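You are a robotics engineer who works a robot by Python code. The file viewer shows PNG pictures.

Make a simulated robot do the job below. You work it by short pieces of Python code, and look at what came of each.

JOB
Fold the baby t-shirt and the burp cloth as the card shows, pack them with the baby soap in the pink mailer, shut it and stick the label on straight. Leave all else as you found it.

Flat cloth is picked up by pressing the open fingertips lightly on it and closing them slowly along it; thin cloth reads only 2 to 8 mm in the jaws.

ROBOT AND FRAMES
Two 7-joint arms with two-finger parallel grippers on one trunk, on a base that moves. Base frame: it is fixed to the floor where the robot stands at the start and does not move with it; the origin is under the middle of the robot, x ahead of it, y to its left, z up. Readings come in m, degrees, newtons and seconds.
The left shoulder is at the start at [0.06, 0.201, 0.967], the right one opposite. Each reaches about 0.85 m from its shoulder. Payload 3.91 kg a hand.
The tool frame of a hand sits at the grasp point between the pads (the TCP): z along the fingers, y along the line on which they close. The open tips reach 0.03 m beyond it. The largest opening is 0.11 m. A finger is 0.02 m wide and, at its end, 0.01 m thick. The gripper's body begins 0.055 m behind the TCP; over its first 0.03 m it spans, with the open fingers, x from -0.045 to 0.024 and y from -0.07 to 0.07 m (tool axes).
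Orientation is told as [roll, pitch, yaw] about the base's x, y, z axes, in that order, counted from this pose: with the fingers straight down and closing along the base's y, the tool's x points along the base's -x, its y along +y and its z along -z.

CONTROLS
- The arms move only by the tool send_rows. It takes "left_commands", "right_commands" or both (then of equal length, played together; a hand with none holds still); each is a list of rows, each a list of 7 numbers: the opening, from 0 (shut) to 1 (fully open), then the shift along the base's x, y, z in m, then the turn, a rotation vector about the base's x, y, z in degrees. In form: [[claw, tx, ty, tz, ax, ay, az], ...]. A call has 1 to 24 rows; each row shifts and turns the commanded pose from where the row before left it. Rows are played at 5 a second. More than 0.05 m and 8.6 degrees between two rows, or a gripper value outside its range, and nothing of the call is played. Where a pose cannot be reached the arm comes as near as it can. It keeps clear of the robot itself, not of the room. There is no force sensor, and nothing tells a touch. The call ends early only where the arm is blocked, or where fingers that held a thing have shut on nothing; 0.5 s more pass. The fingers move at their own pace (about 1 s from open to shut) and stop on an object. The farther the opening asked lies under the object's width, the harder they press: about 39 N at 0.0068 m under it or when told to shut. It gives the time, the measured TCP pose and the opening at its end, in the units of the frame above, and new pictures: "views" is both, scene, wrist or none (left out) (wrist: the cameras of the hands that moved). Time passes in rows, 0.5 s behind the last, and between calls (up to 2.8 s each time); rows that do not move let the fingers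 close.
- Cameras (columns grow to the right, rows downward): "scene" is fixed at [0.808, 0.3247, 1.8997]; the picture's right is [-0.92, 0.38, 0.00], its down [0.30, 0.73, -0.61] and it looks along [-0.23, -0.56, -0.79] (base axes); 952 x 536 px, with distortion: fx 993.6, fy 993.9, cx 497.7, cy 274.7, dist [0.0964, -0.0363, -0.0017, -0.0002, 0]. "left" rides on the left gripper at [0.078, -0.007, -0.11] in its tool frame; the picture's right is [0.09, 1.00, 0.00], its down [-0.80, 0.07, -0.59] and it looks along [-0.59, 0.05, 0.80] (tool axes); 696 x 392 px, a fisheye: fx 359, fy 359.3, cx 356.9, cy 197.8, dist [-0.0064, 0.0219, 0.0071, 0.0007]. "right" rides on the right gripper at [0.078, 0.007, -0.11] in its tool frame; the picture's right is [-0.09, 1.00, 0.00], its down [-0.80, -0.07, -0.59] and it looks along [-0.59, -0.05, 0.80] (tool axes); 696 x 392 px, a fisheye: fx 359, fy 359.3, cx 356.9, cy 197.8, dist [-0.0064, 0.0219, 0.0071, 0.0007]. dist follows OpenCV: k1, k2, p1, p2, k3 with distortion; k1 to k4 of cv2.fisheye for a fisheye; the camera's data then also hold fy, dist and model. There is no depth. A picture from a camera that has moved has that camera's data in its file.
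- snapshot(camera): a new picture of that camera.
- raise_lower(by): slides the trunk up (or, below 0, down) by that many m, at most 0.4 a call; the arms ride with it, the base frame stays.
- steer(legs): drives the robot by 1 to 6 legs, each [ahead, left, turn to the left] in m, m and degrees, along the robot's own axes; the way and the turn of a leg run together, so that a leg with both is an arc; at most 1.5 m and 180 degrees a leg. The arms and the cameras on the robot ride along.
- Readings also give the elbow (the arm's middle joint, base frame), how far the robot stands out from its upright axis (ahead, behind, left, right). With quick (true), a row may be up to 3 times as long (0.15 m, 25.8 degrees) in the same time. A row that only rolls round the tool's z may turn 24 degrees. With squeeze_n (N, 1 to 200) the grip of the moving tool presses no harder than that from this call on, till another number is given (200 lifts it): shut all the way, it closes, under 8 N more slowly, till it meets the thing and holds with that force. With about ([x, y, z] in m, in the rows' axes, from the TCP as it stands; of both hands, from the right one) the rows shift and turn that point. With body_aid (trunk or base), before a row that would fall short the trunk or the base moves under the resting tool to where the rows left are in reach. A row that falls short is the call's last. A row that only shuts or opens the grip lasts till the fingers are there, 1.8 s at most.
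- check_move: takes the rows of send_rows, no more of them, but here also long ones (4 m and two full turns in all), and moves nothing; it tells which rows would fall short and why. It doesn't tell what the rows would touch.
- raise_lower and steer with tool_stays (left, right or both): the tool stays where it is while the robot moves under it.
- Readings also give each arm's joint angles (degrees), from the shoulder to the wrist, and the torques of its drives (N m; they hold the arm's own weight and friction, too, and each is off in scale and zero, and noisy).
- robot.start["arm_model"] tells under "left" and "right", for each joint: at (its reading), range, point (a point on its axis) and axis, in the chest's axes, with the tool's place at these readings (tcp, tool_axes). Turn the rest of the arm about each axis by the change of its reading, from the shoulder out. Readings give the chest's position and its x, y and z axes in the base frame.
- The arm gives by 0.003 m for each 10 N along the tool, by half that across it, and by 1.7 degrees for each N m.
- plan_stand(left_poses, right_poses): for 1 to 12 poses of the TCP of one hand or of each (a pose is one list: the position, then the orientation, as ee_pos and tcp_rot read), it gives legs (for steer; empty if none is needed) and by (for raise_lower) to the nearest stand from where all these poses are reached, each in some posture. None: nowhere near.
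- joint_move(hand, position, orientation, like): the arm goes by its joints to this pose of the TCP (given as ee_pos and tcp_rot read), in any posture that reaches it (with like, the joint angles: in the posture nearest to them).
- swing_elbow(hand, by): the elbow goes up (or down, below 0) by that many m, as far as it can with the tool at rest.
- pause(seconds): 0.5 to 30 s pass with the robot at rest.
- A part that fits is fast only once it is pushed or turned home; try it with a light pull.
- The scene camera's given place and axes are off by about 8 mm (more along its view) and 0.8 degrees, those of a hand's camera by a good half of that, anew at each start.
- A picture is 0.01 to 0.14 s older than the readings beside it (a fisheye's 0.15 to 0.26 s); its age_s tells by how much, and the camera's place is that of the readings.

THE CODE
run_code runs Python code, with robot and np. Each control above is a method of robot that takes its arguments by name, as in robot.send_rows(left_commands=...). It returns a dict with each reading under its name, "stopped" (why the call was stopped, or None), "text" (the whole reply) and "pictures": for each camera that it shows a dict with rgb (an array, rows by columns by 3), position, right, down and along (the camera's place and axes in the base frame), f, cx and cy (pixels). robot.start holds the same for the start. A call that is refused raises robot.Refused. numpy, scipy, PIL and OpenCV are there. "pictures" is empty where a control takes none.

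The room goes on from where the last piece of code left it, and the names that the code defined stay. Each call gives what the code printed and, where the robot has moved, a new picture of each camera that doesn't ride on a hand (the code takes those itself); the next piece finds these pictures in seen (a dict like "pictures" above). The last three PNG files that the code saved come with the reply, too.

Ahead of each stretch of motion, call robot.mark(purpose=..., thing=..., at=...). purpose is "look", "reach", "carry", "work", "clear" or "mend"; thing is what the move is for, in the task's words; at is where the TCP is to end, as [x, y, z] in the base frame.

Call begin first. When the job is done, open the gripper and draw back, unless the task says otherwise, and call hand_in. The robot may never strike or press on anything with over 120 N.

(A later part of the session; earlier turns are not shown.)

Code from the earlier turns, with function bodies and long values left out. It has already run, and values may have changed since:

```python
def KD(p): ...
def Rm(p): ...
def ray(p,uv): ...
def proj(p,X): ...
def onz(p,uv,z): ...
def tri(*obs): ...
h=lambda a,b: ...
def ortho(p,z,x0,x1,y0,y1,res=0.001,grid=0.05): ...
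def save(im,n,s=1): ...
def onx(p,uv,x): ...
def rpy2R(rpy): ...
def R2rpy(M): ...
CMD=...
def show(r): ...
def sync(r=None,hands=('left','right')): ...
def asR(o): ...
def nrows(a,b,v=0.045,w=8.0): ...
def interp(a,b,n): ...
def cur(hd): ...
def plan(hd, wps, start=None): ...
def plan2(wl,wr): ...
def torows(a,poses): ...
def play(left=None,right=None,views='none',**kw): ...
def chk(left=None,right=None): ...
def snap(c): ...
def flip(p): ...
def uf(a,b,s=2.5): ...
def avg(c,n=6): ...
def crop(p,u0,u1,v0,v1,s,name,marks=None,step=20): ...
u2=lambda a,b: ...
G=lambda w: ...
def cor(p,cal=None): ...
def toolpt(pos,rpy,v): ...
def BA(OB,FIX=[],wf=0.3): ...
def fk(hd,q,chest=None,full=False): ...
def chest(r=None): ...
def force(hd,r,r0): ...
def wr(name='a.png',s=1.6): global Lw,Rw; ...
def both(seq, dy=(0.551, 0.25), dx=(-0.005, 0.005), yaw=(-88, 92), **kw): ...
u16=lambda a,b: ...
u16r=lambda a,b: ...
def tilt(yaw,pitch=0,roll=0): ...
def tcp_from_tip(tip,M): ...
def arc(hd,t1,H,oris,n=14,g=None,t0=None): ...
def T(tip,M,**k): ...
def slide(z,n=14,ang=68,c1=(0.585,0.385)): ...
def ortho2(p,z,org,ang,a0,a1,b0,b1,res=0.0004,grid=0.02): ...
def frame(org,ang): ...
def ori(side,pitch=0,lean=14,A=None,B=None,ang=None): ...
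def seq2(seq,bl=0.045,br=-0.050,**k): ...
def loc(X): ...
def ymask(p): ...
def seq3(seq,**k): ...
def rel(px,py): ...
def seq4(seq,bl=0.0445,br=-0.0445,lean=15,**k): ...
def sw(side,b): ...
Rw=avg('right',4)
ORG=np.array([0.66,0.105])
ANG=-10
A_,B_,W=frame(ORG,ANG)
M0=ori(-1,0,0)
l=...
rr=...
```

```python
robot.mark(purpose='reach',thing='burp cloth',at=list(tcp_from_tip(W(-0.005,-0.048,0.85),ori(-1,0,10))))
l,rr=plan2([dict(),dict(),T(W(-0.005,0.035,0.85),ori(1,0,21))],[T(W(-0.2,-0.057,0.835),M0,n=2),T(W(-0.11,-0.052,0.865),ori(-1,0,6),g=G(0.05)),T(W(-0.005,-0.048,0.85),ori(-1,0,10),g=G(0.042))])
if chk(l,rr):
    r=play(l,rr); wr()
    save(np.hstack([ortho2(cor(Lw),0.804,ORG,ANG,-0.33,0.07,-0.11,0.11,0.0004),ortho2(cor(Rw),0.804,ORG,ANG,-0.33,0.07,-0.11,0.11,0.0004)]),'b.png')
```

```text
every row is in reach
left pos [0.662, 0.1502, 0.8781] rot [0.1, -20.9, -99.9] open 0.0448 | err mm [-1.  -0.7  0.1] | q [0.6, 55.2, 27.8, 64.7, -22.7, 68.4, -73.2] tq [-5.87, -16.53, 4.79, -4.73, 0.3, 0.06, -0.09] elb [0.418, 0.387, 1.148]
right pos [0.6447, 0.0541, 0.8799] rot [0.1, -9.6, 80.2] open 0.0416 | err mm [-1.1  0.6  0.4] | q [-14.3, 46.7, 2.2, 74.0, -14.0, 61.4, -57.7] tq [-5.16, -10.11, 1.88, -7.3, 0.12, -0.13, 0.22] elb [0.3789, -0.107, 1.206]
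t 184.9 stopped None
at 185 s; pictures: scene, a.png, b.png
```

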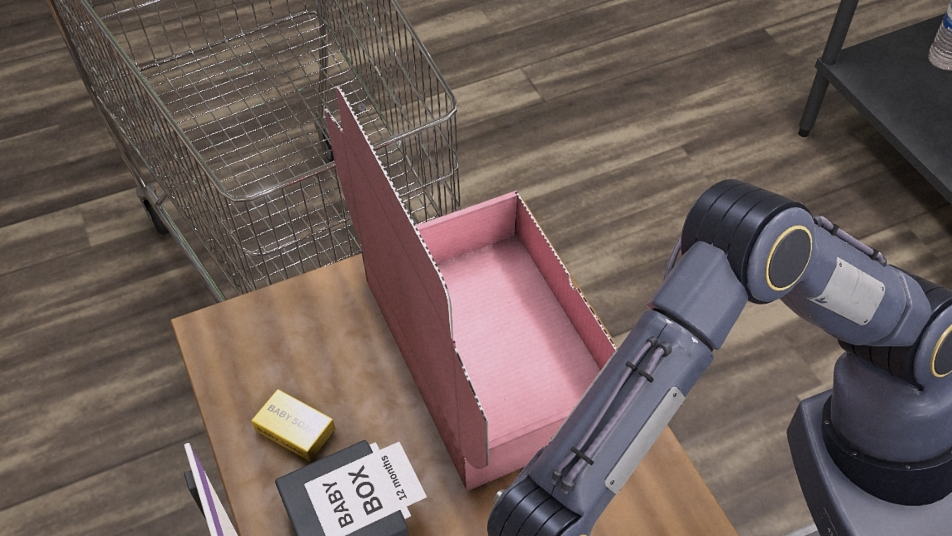

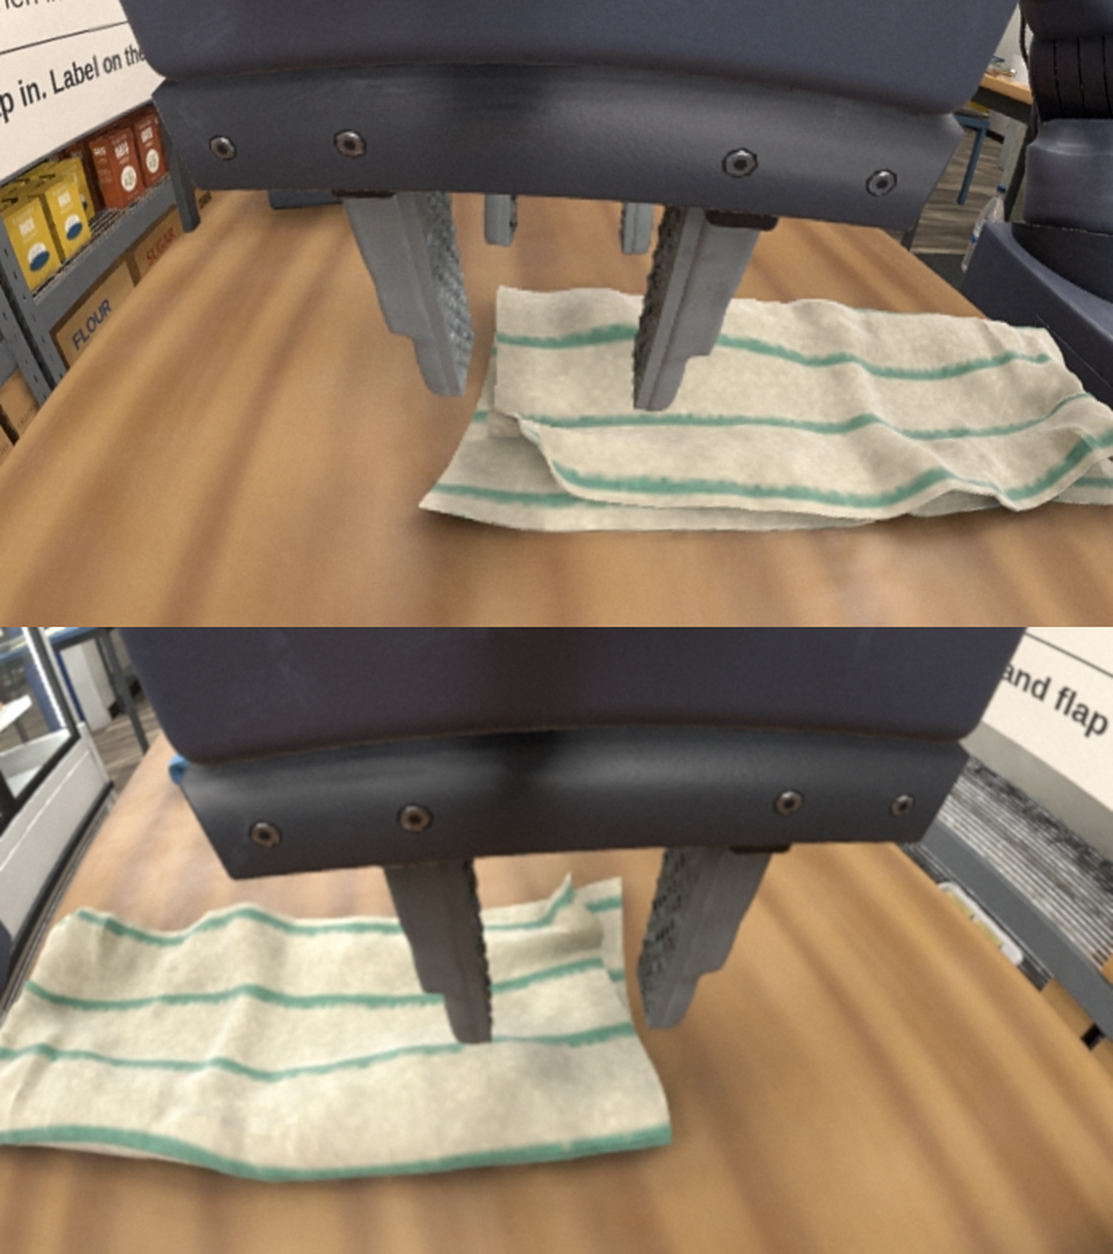

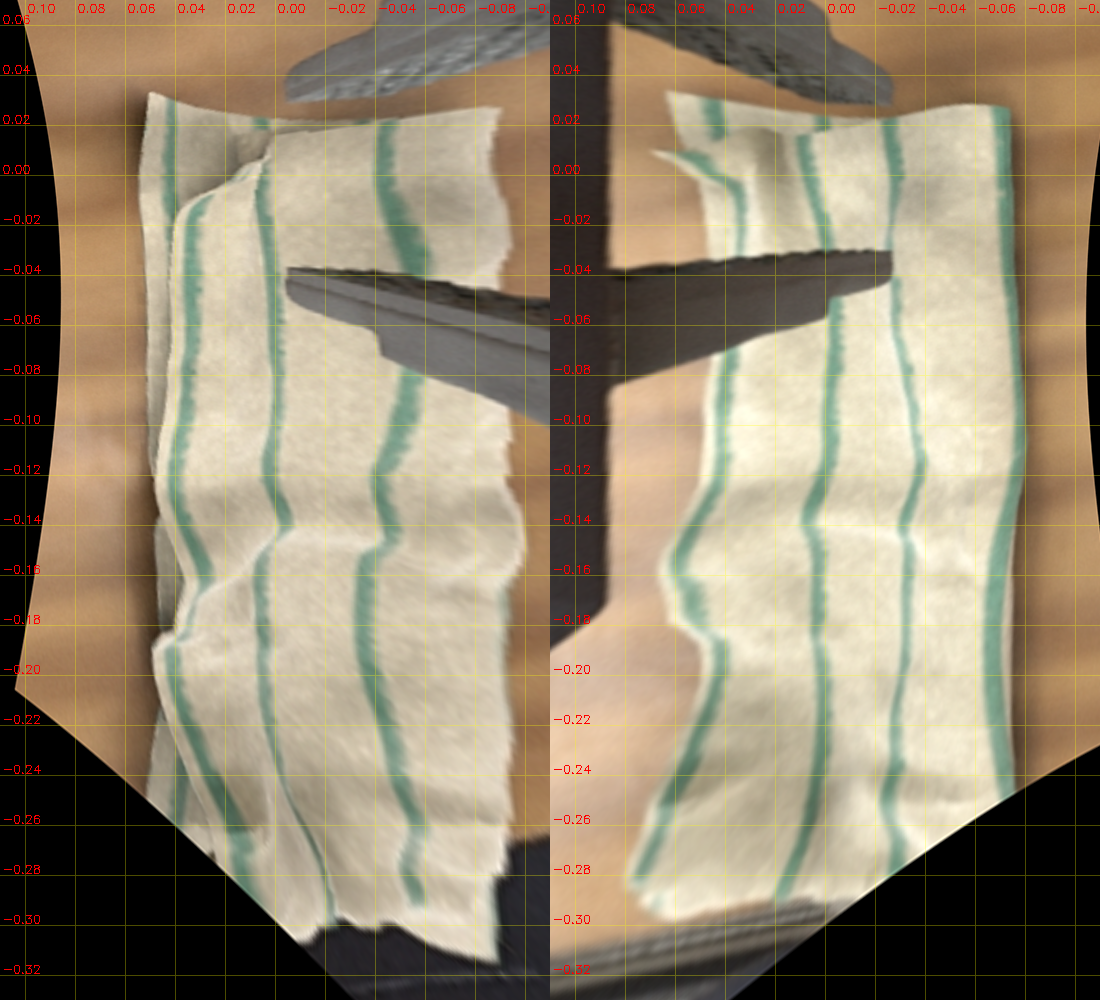

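```python
zl=0.8005+0.0023+0.01*np.sin(np.radians(21))-0.002; zr=0.8005+0.0023+0.01*np.sin(np.radians(11))-0.002
Ml=ori(1,0,21);Mr=ori(-1,0,11)
robot.mark(purpose='reach',thing='burp cloth',at=list(tcp_from_tip(W(-0.011,0.027,zl),Ml)))
l,rr=plan2([T(W(-0.011,0.027,0.825),Ml,g=G(0.042),n=2),T(W(-0.011,0.027,zl),Ml,n=4)],[T(W(-0.009,-0.049,0.825),Mr,n=2),T(W(-0.009,-0.049,zr),Mr,n=4)])
if chk(l,rr):
    r=play(l,rr); wr()
```

```text
every row is in reach
left pos [0.6555, 0.1437, 0.8339] rot [0.0, -21.0, -99.9] open 0.0416 | err mm [-0.2 -0.4  1.5] | q [2.2, 58.2, 28.1, 68.3, -25.1, 62.6, -72.3] tq [-4.83, -15.26, 3.82, -3.71, -0.08, 0.18, -0.13] elb [0.428, 0.389, 1.13]
right pos [0.6401, 0.0532, 0.8338] rot [-0.3, -11.1, 80.0] open 0.0418 | err mm [-1.5  0.5  1.6] | q [-12.0, 49.1, 2.3, 78.5, -14.0, 53.2, -58.3] tq [-4.58, -8.7, 1.58, -5.66, 0.07, 0.23, 0.22] elb [0.391, -0.111, 1.193]
t 186.5 stopped None
at 186 s; pictures: scene, a.png
```

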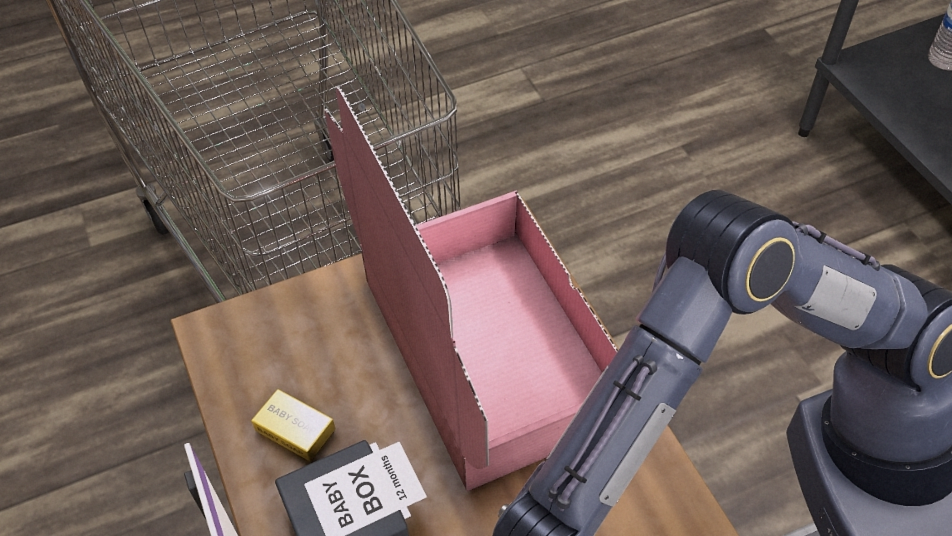

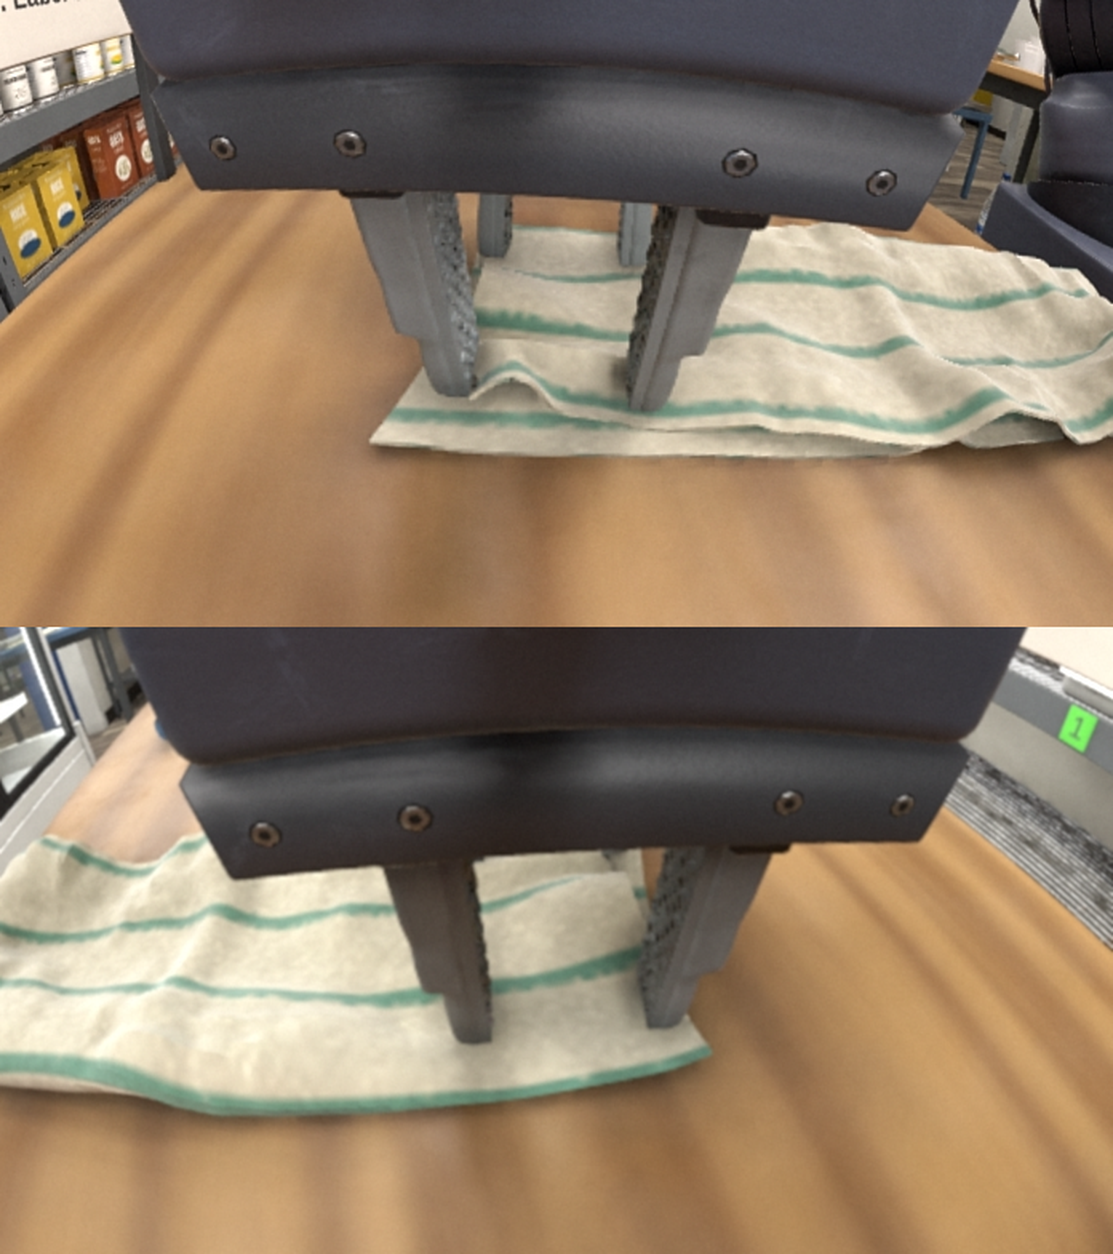

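```python
robot.mark(purpose='work',thing='burp cloth',at=list(CMD['left']['p']))
l,rr=plan2([dict(g=G(0.013),n=3),dict(g=0)],[dict(g=G(0.013),n=3),dict(g=0)])
r=play(l,rr); wr()
```

```text
left pos [0.6554, 0.1432, 0.8339] rot [-0.3, -20.9, -99.7] open 0.0046 | err mm [-0.3 -0.9  1.5] | q [2.0, 58.3, 28.0, 68.0, -25.0, 63.0, -72.1] tq [-4.82, -15.63, 3.32, -3.8, -0.29, -0.05, -0.05] elb [0.428, 0.388, 1.13]
right pos [0.6409, 0.0532, 0.834] rot [-0.3, -11.1, 80.0] open 0.0041 | err mm [-0.7  0.5  1.8] | q [-12.0, 49.1, 2.3, 78.3, -14.1, 53.3, -58.3] tq [-3.88, -8.77, 1.22, -5.31, 0.0, 0.34, 0.15] elb [0.391, -0.11, 1.193]
t 192.8 stopped None
at 193 s; pictures: scene, a.png
```

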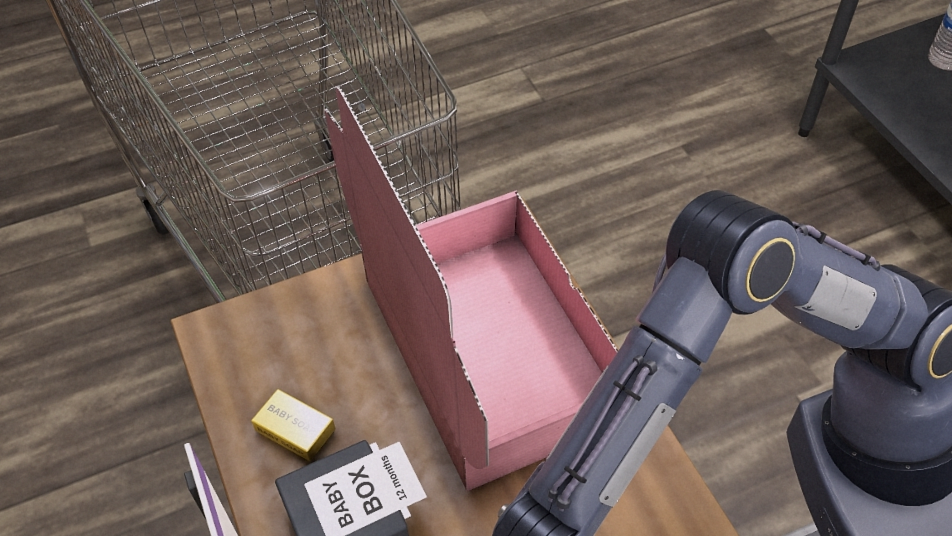

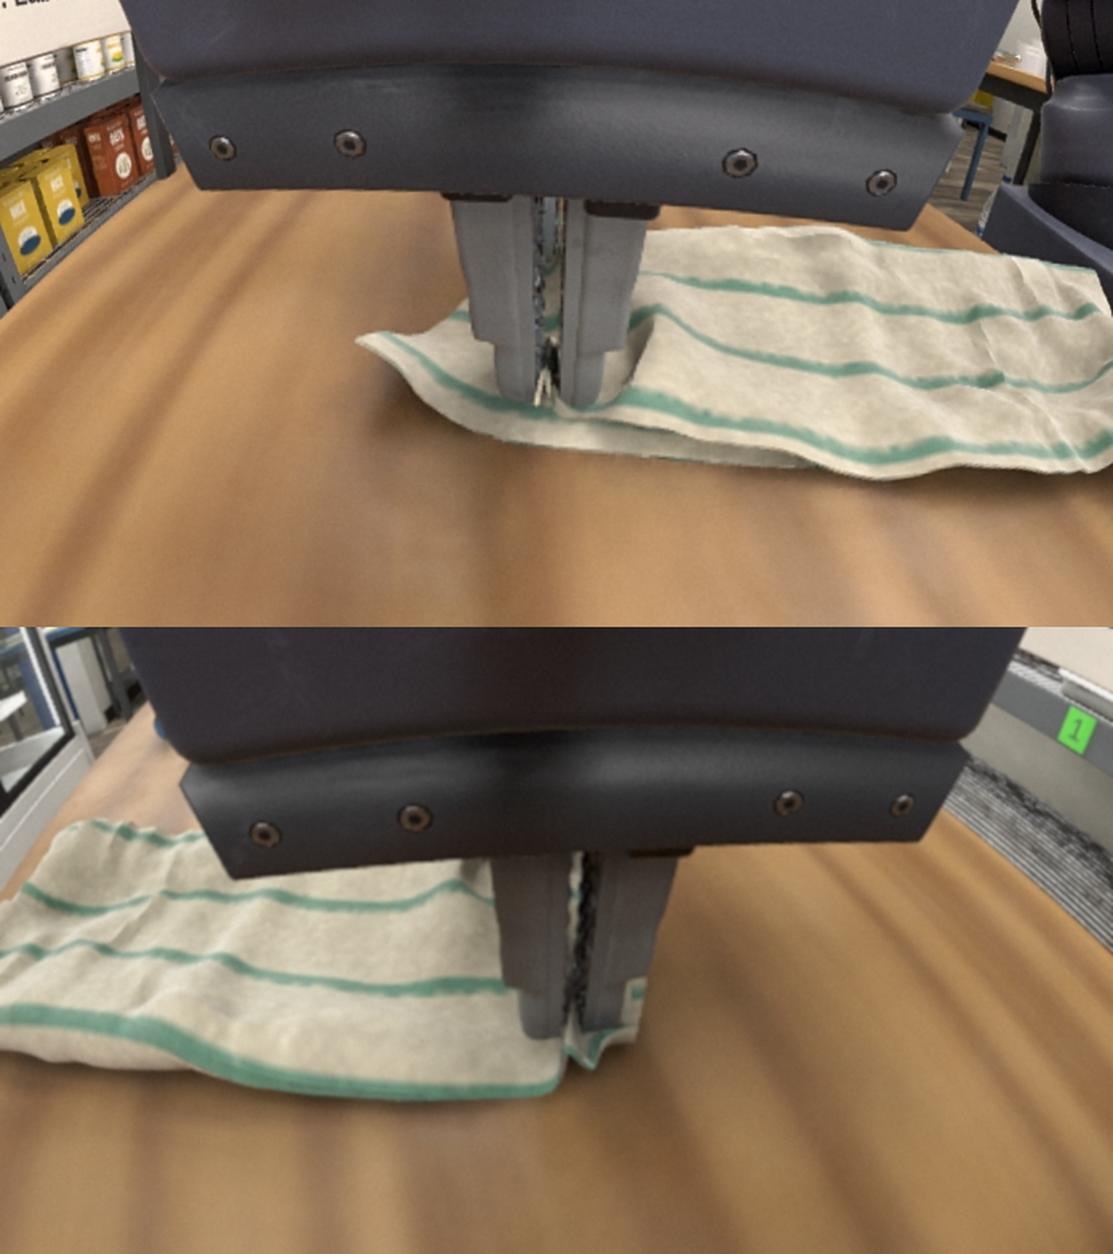

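```python
Ml=ori(1,1.6,21)
robot.mark(purpose='mend',thing='burp cloth',at=list(tcp_from_tip(W(0.008,0.027,zl),Ml)))
l=plan('left',[T(W(-0.005,0.027,zl+0.007),Ml,g=G(0.015),n=2),T(W(0.008,0.027,zl+0.012),Ml,g=G(0.045),n=4),dict(n=2),T(W(0.008,0.027,zl-0.0007),Ml,n=3)])
r=play(l); wr()
```

```text
left pos [0.6753, 0.1398, 0.8338] rot [-1.9, -20.9, -99.0] open 0.0451 | err mm [ 0.1 -0.9  2.1] | q [0.4, 62.2, 27.7, 59.8, -24.6, 68.1, -73.5] tq [-5.65, -15.48, 3.33, -2.81, 0.06, -0.07, 0.01] elb [0.44, 0.374, 1.114]
right pos [0.6411, 0.053, 0.834] rot [0.1, -11.3, 79.9] open 0.0024 | err mm [-0.5  0.3  1.8] | q [-11.8, 49.3, 2.5, 77.9, -13.8, 53.7, -58.6] tq [-4.16, -8.72, 1.61, -5.64, 0.08, 0.14, 0.17] elb [0.392, -0.111, 1.192]
t 195.3 stopped None
at 195 s; pictures: scene, a.png
```

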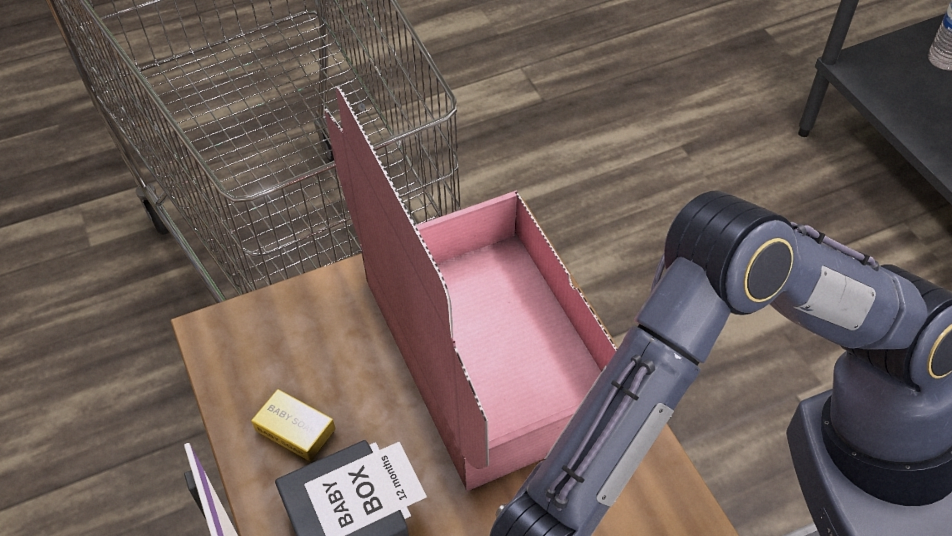

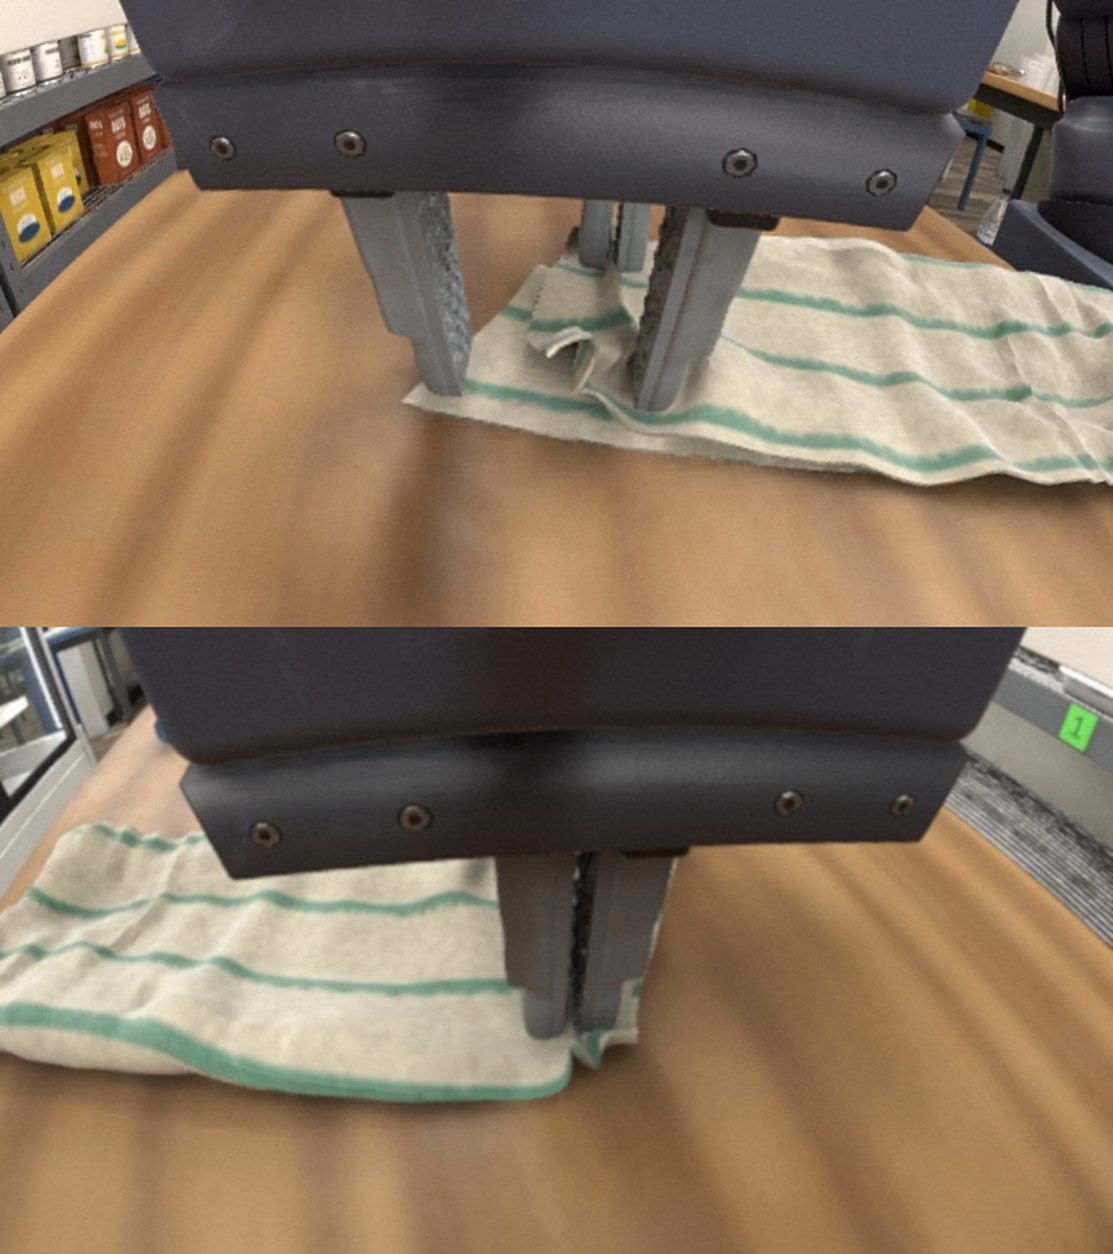

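```python
l=plan('left',[T(W(-0.0078,0.027,zl-0.0007),Ml,g=G(0.0135),n=9),T(W(-0.012,0.027,zl-0.0005),Ml,g=0),dict(n=3)])
r=play(l); wr()
```

```text
left pos [0.6566, 0.1426, 0.8338] rot [-1.8, -21.3, -99.0] open 0.0051 | err mm [ 1.1 -1.5  1.9] | q [1.8, 59.2, 27.9, 66.2, -24.2, 64.8, -72.4] tq [-5.02, -14.31, 3.14, -2.49, -0.09, 0.49, -0.03] elb [0.431, 0.386, 1.126]
right pos [0.6412, 0.053, 0.834] rot [0.1, -11.3, 79.9] open 0.0024 | err mm [-0.4  0.3  1.8] | q [-11.8, 49.3, 2.5, 77.9, -13.8, 53.8, -58.6] tq [-4.14, -8.95, 1.54, -5.55, 0.06, 0.15, 0.18] elb [0.392, -0.111, 1.192]
t 197.9 stopped None
at 198 s; pictures: scene, a.png
```

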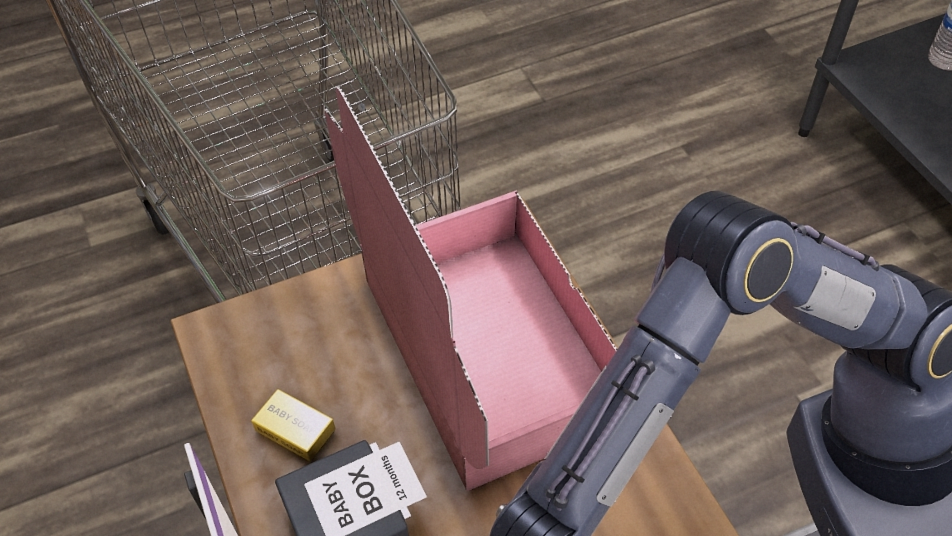

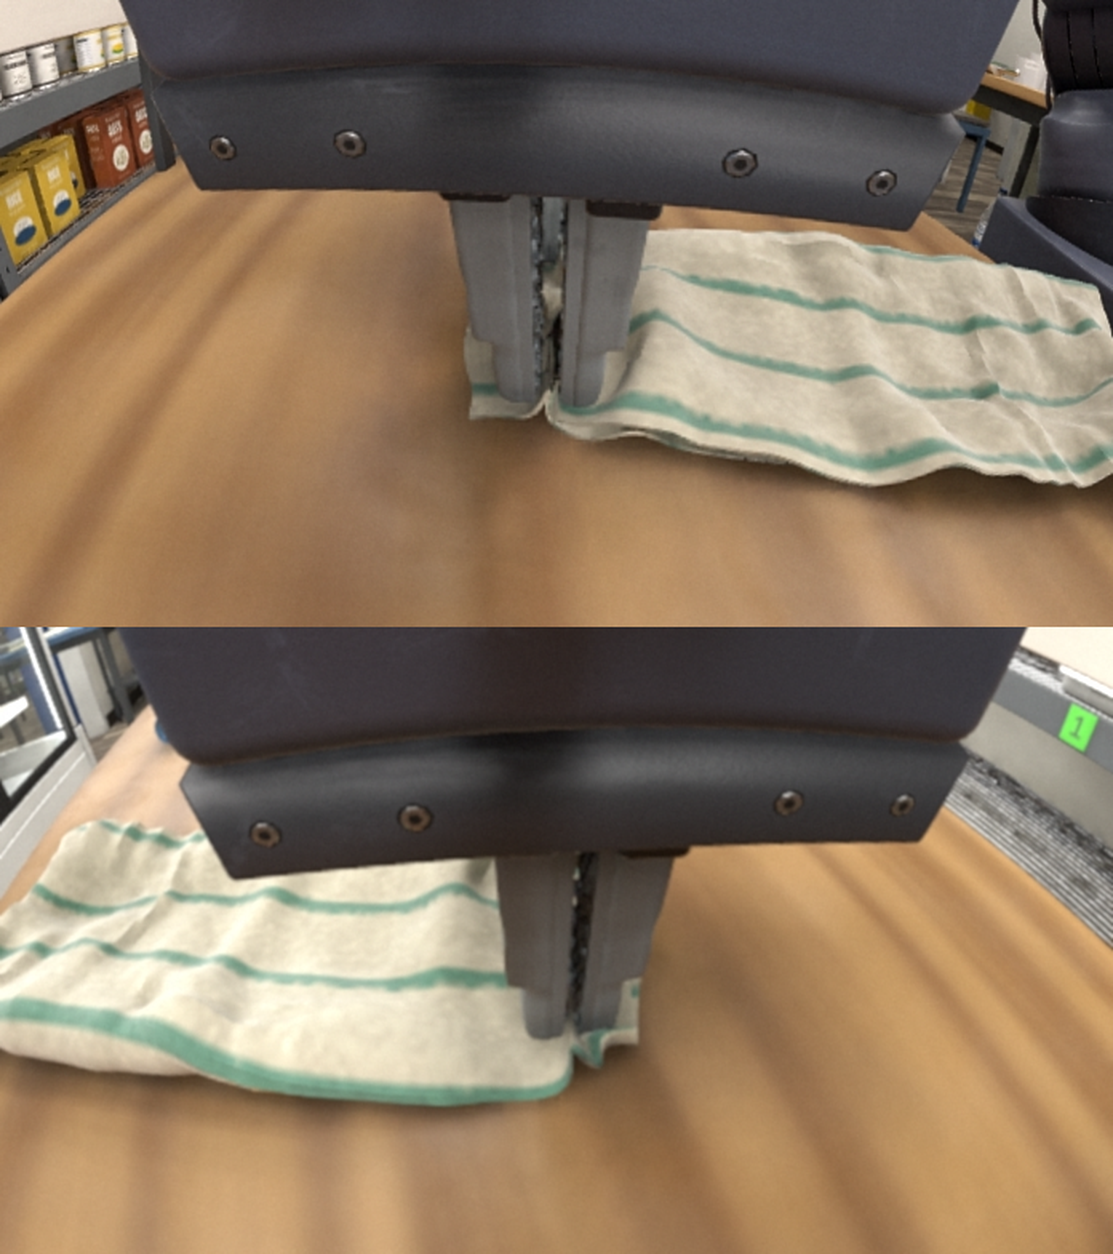

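```python
def seq5(seq,bl=0.027,br=-0.0495,ll=21,lr=11,**k):
    return plan2([T(W(a,bl,z),ori(1,pt,ll),**k) for a,z,pt in seq],[T(W(a+0.002,br,z),ori(-1,pt,lr),**k) for a,z,pt in seq])
s1=[(-0.002,0.825,0),(-0.008,0.855,-3),(-0.04,0.89,-9),(-0.085,0.905,-15),(-0.125,0.903,-20)]
s2=[(-0.175,0.875,-28),(-0.203,0.845,-33),(-0.213,0.825,-36)]
l,rr=seq5(s1+s2,v=0.018)
robot.mark(purpose='work',thing='burp cloth',at=list(tcp_from_tip(W(-0.125,0.027,0.903),ori(1,-20,21))))
if chk(l,rr):
    l,rr=seq5(s1,v=0.018); r=play(l,rr); wr()
    save(np.hstack([ortho2(cor(Lw),0.804,ORG,ANG,-0.33,-0.03,-0.11,0.11,0.0004),ortho2(cor(Rw),0.804,ORG,ANG,-0.33,-0.03,-0.11,0.11,0.0004)]),'b.png')
```

```text
every row is in reach
left pos [0.5344, 0.1648, 0.9288] rot [21.0, -19.7, -107.2] open 0.003 | err mm [ 0.4 -0.7 -0.5] | q [8.1, 24.6, 33.4, 109.5, -24.2, 36.4, -67.2] tq [-3.38, -10.13, 4.09, -5.37, 0.08, -0.33, -0.1] elb [0.28, 0.442, 1.248]
right pos [0.5191, 0.0745, 0.9314] rot [-19.8, -10.3, 83.8] open 0.0024 | err mm [-0.3  0.8  0.7] | q [-33.4, 21.6, -3.8, 111.7, -31.7, 38.2, -31.9] tq [-2.23, -4.81, 1.73, -8.07, -0.01, -0.26, 0.14] elb [0.245, -0.128, 1.285]
t 201.0 stopped None
at 201 s; pictures: scene, a.png, b.png
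```

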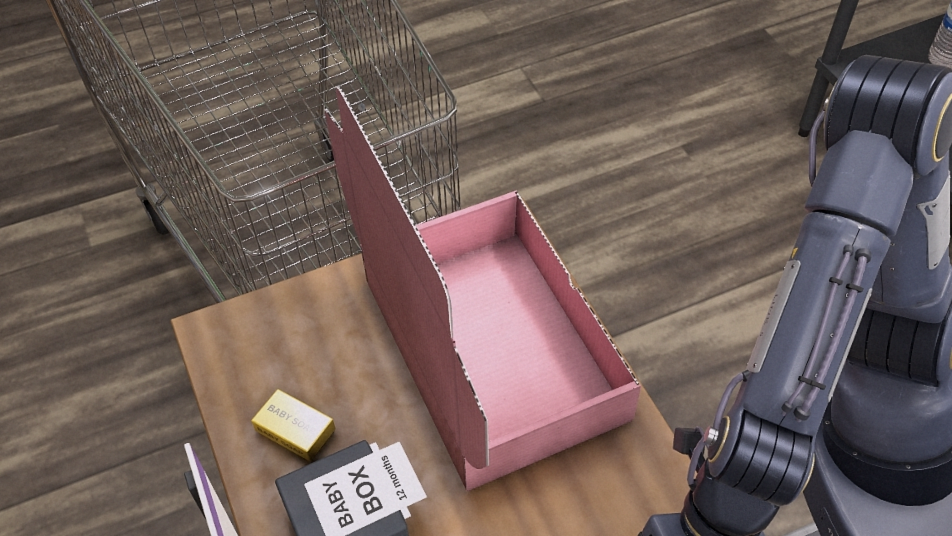

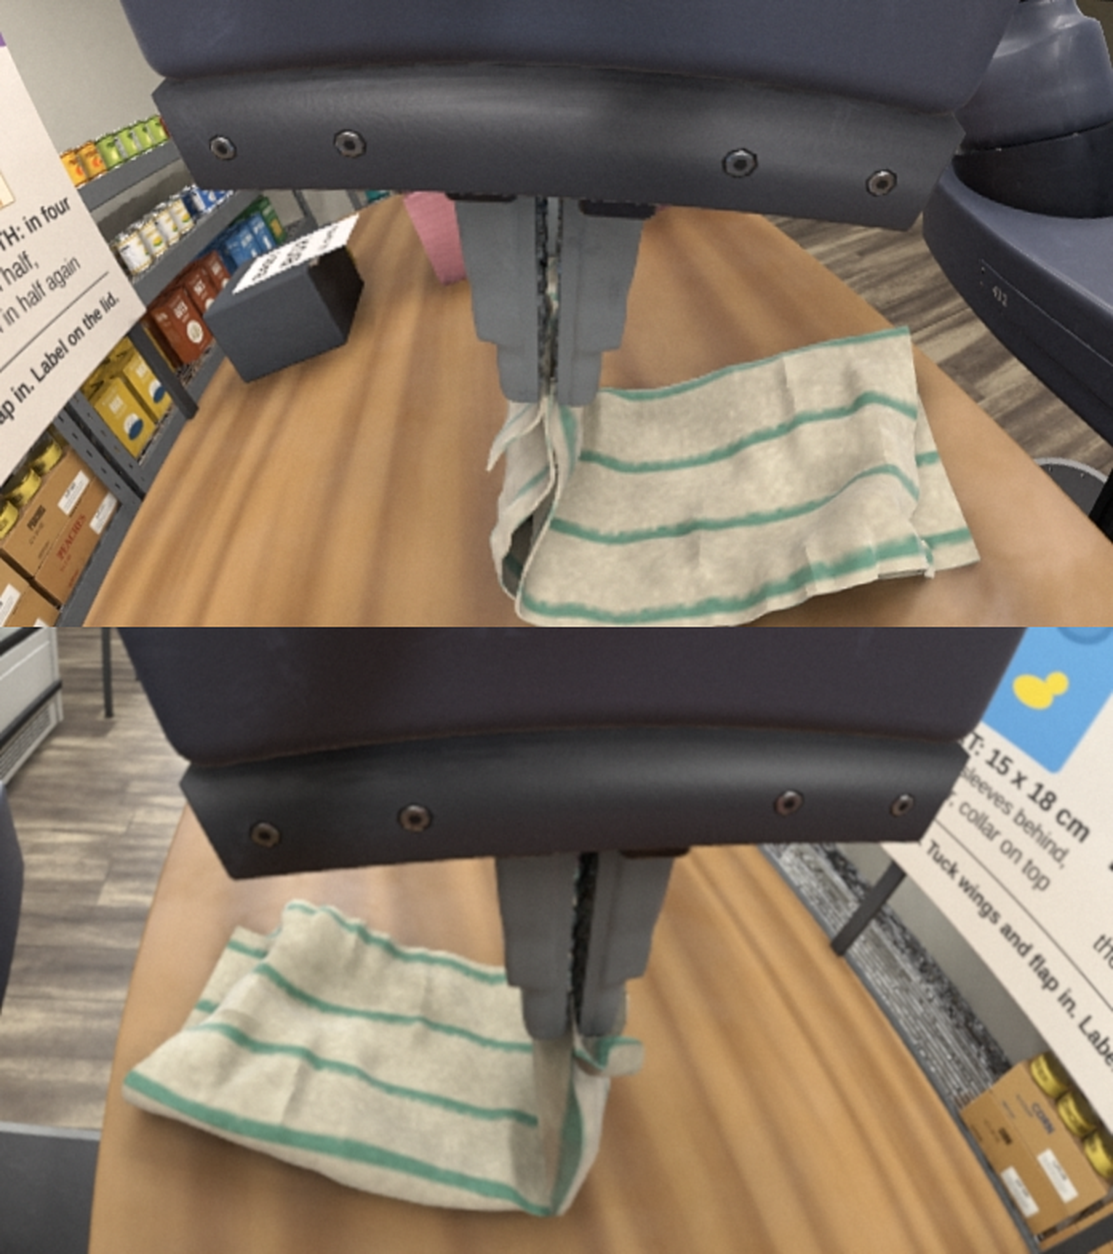

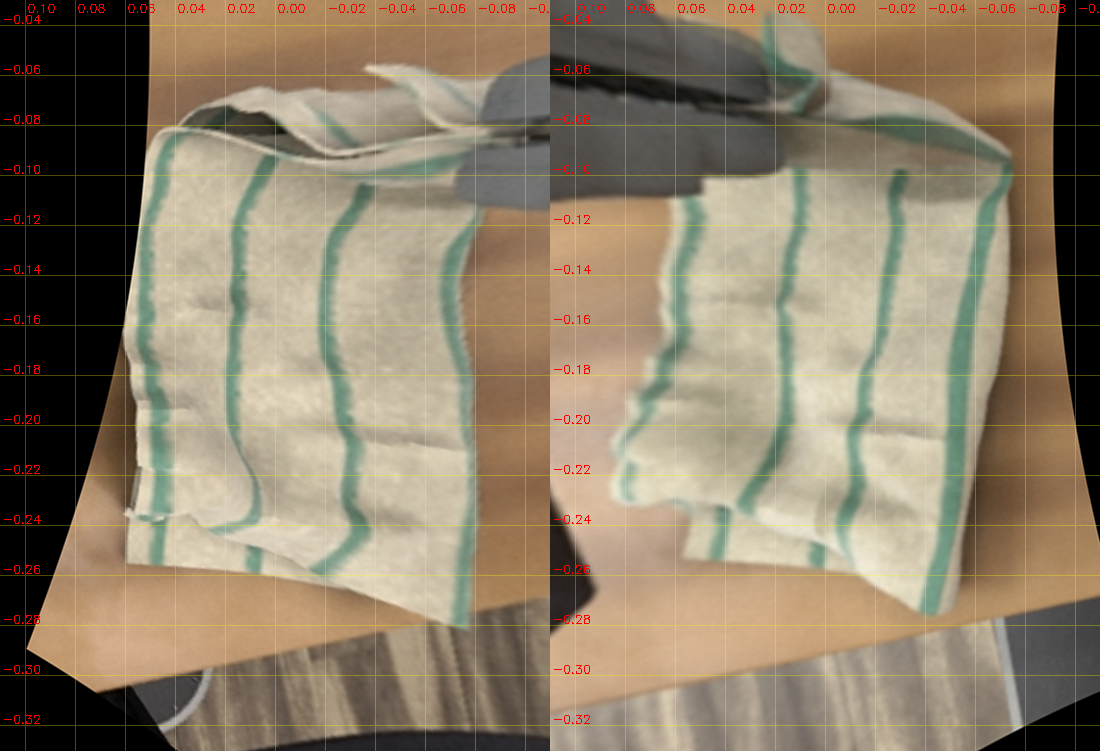

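```python
robot.mark(purpose='work',thing='burp cloth',at=list(tcp_from_tip(W(-0.198,0.038,0.828),ori(1,-34,21))))
l,rr=plan2([T(W(-0.165,0.032,0.877),ori(1,-26,21),v=0.016),T(W(-0.19,0.036,0.848),ori(1,-31,21),v=0.016),T(W(-0.198,0.038,0.829),ori(1,-34,21),v=0.012)],
           [T(W(-0.174,-0.044,0.877),ori(-1,-26,11)),T(W(-0.204,-0.039,0.848),ori(-1,-31,11)),T(W(-0.214,-0.037,0.829),ori(-1,-34,11))])
if chk(l,rr):
    r=play(l,rr); wr()
```

```text
every row is in reach
left pos [0.4579, 0.1894, 0.8516] rot [35.7, -17.3, -112.1] open 0.003 | err mm [-0.1 -0.7 -0.6] | q [-20.9, 19.9, -9.0, 138.5, -40.6, -8.5, -56.5] tq [-2.67, -7.25, 1.65, -3.1, -0.04, -0.72, -0.11] elb [0.2479, 0.388, 1.279]
right pos [0.4247, 0.1038, 0.8542] rot [-34.5, -9.0, 86.0] open 0.0024 | err mm [-0.9  0.9  0.8] | q [-74.4, 33.1, -31.0, 136.3, -90.9, 18.1, 48.9] tq [-0.87, -4.09, -0.49, -5.29, -0.01, 0.55, 0.11] elb [0.191, -0.015, 1.294]
t 203.5 stopped None
at 204 s; pictures: scene, a.png
```

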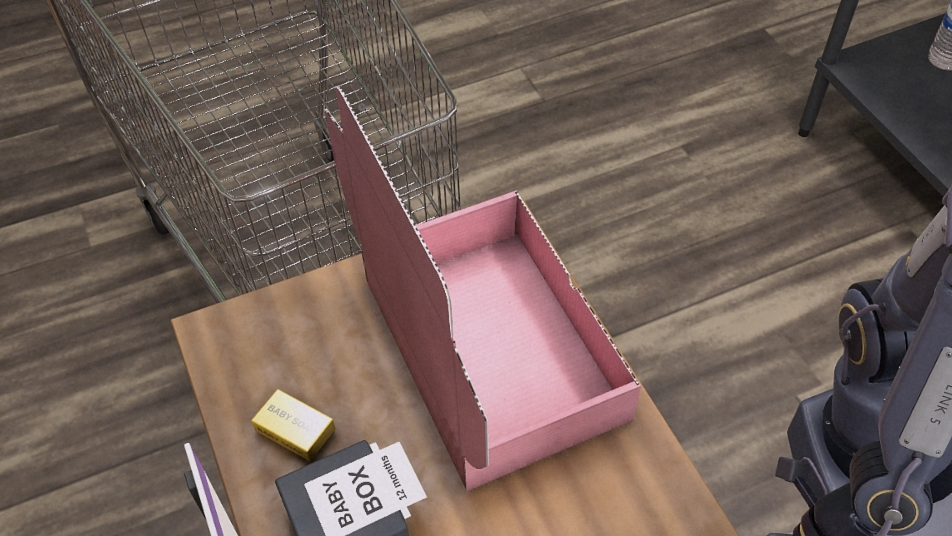

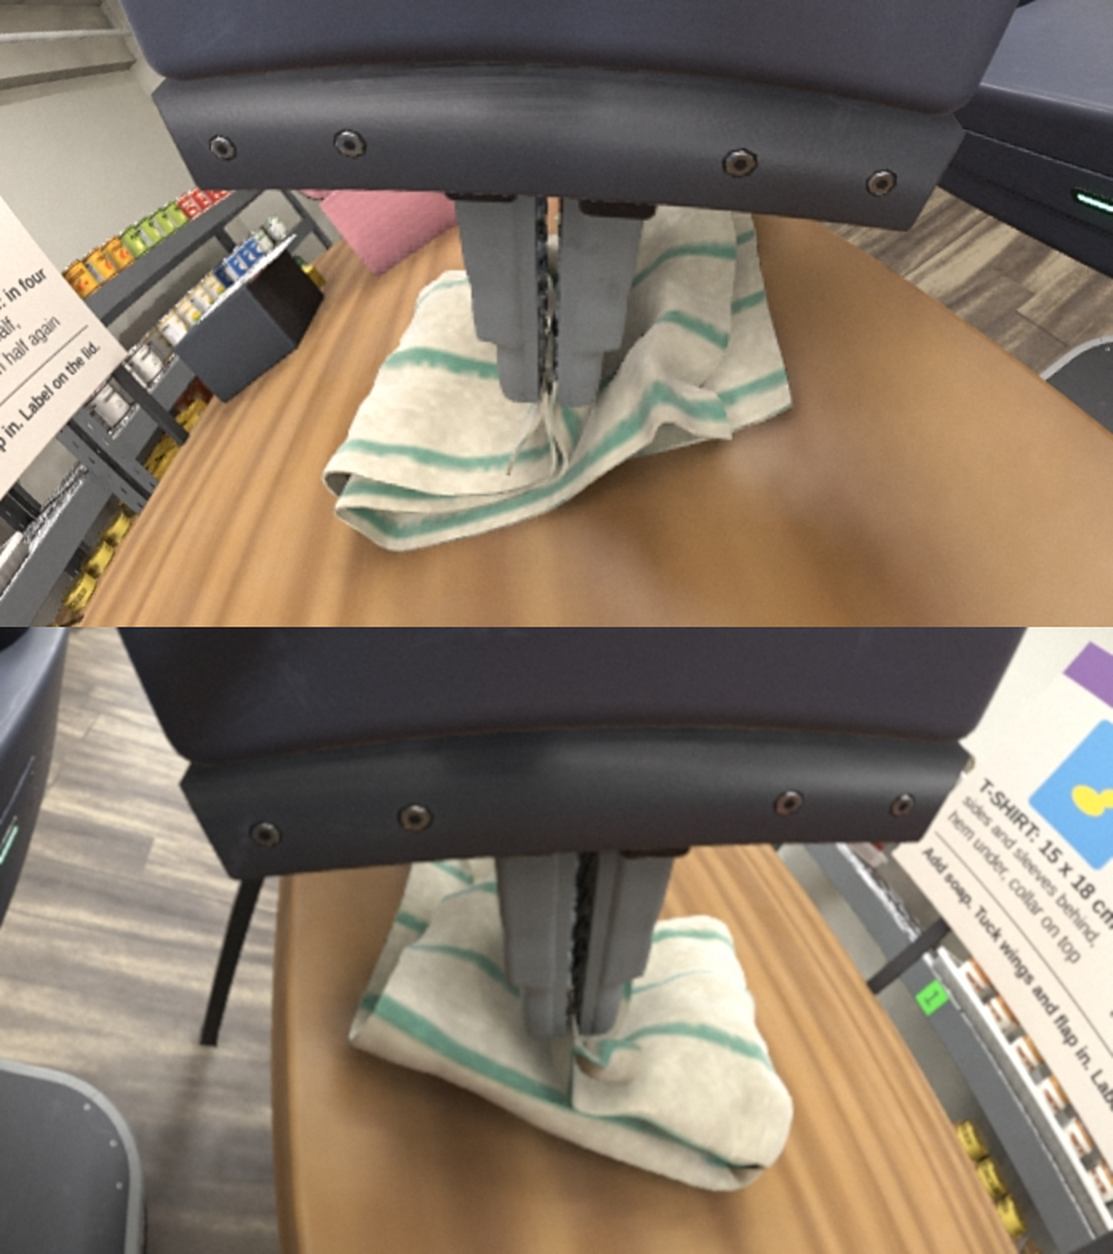

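```python
robot.mark(purpose='clear',thing='burp cloth',at=list(tcp_from_tip(W(-0.2,0.06,0.91),ori(1,0,14))))
def sw(side,a0,b,ln):
    return [T(W(a0-0.005,b,0.838),ori(side,-31,ln),g=G(0.032),n=3),T(W(a0-0.025,b,0.835),ori(side,-20,ln),n=3),T(W(a0-0.055,b,0.830),ori(side,-7,ln),n=4),T(W(a0-0.078,b,0.83),ori(side,0,ln),n=3),T(W(a0-0.08,b,0.865),ori(side,0,ln),n=2),T(W(-0.2,b+0.02*side,0.91),ori(side,0,14),g=G(0.05))]
l,rr=plan2(sw(1,-0.198,0.038,21),sw(-1,-0.214,-0.037,11))
if chk(l,rr):
    r=play(l,rr); wr()
    save(np.hstack([ortho2(cor(Lw),0.81,ORG,ANG,-0.32,-0.04,-0.11,0.11,0.0004),ortho2(cor(Rw),0.81,ORG,ANG,-0.32,-0.04,-0.11,0.11,0.0004)]),'b.png')
```

```text
every row is in reach
left pos [0.475, 0.2034, 0.939] rot [-0.4, -14.2, -99.6] open 0.0502 | err mm [ 0.6 -0.6 -0.1] | q [17.9, 25.2, 47.4, 106.8, -25.3, 63.5, -58.8] tq [-3.72, -10.63, 3.93, -4.52, 0.03, -0.11, 0.0] elb [0.277, 0.464, 1.239]
right pos [0.4507, 0.0772, 0.9403] rot [0.2, -13.8, 80.2] open 0.0502 | err mm [-1.2  0.8  1.2] | q [-22.4, 17.7, 7.7, 112.0, -11.4, 52.2, -43.6] tq [-2.67, -5.05, 1.93, -7.27, 0.11, -0.24, 0.19] elb [0.236, -0.158, 1.283]
t 207.6 stopped None
at 208 s; pictures: scene, a.png, b.png
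```

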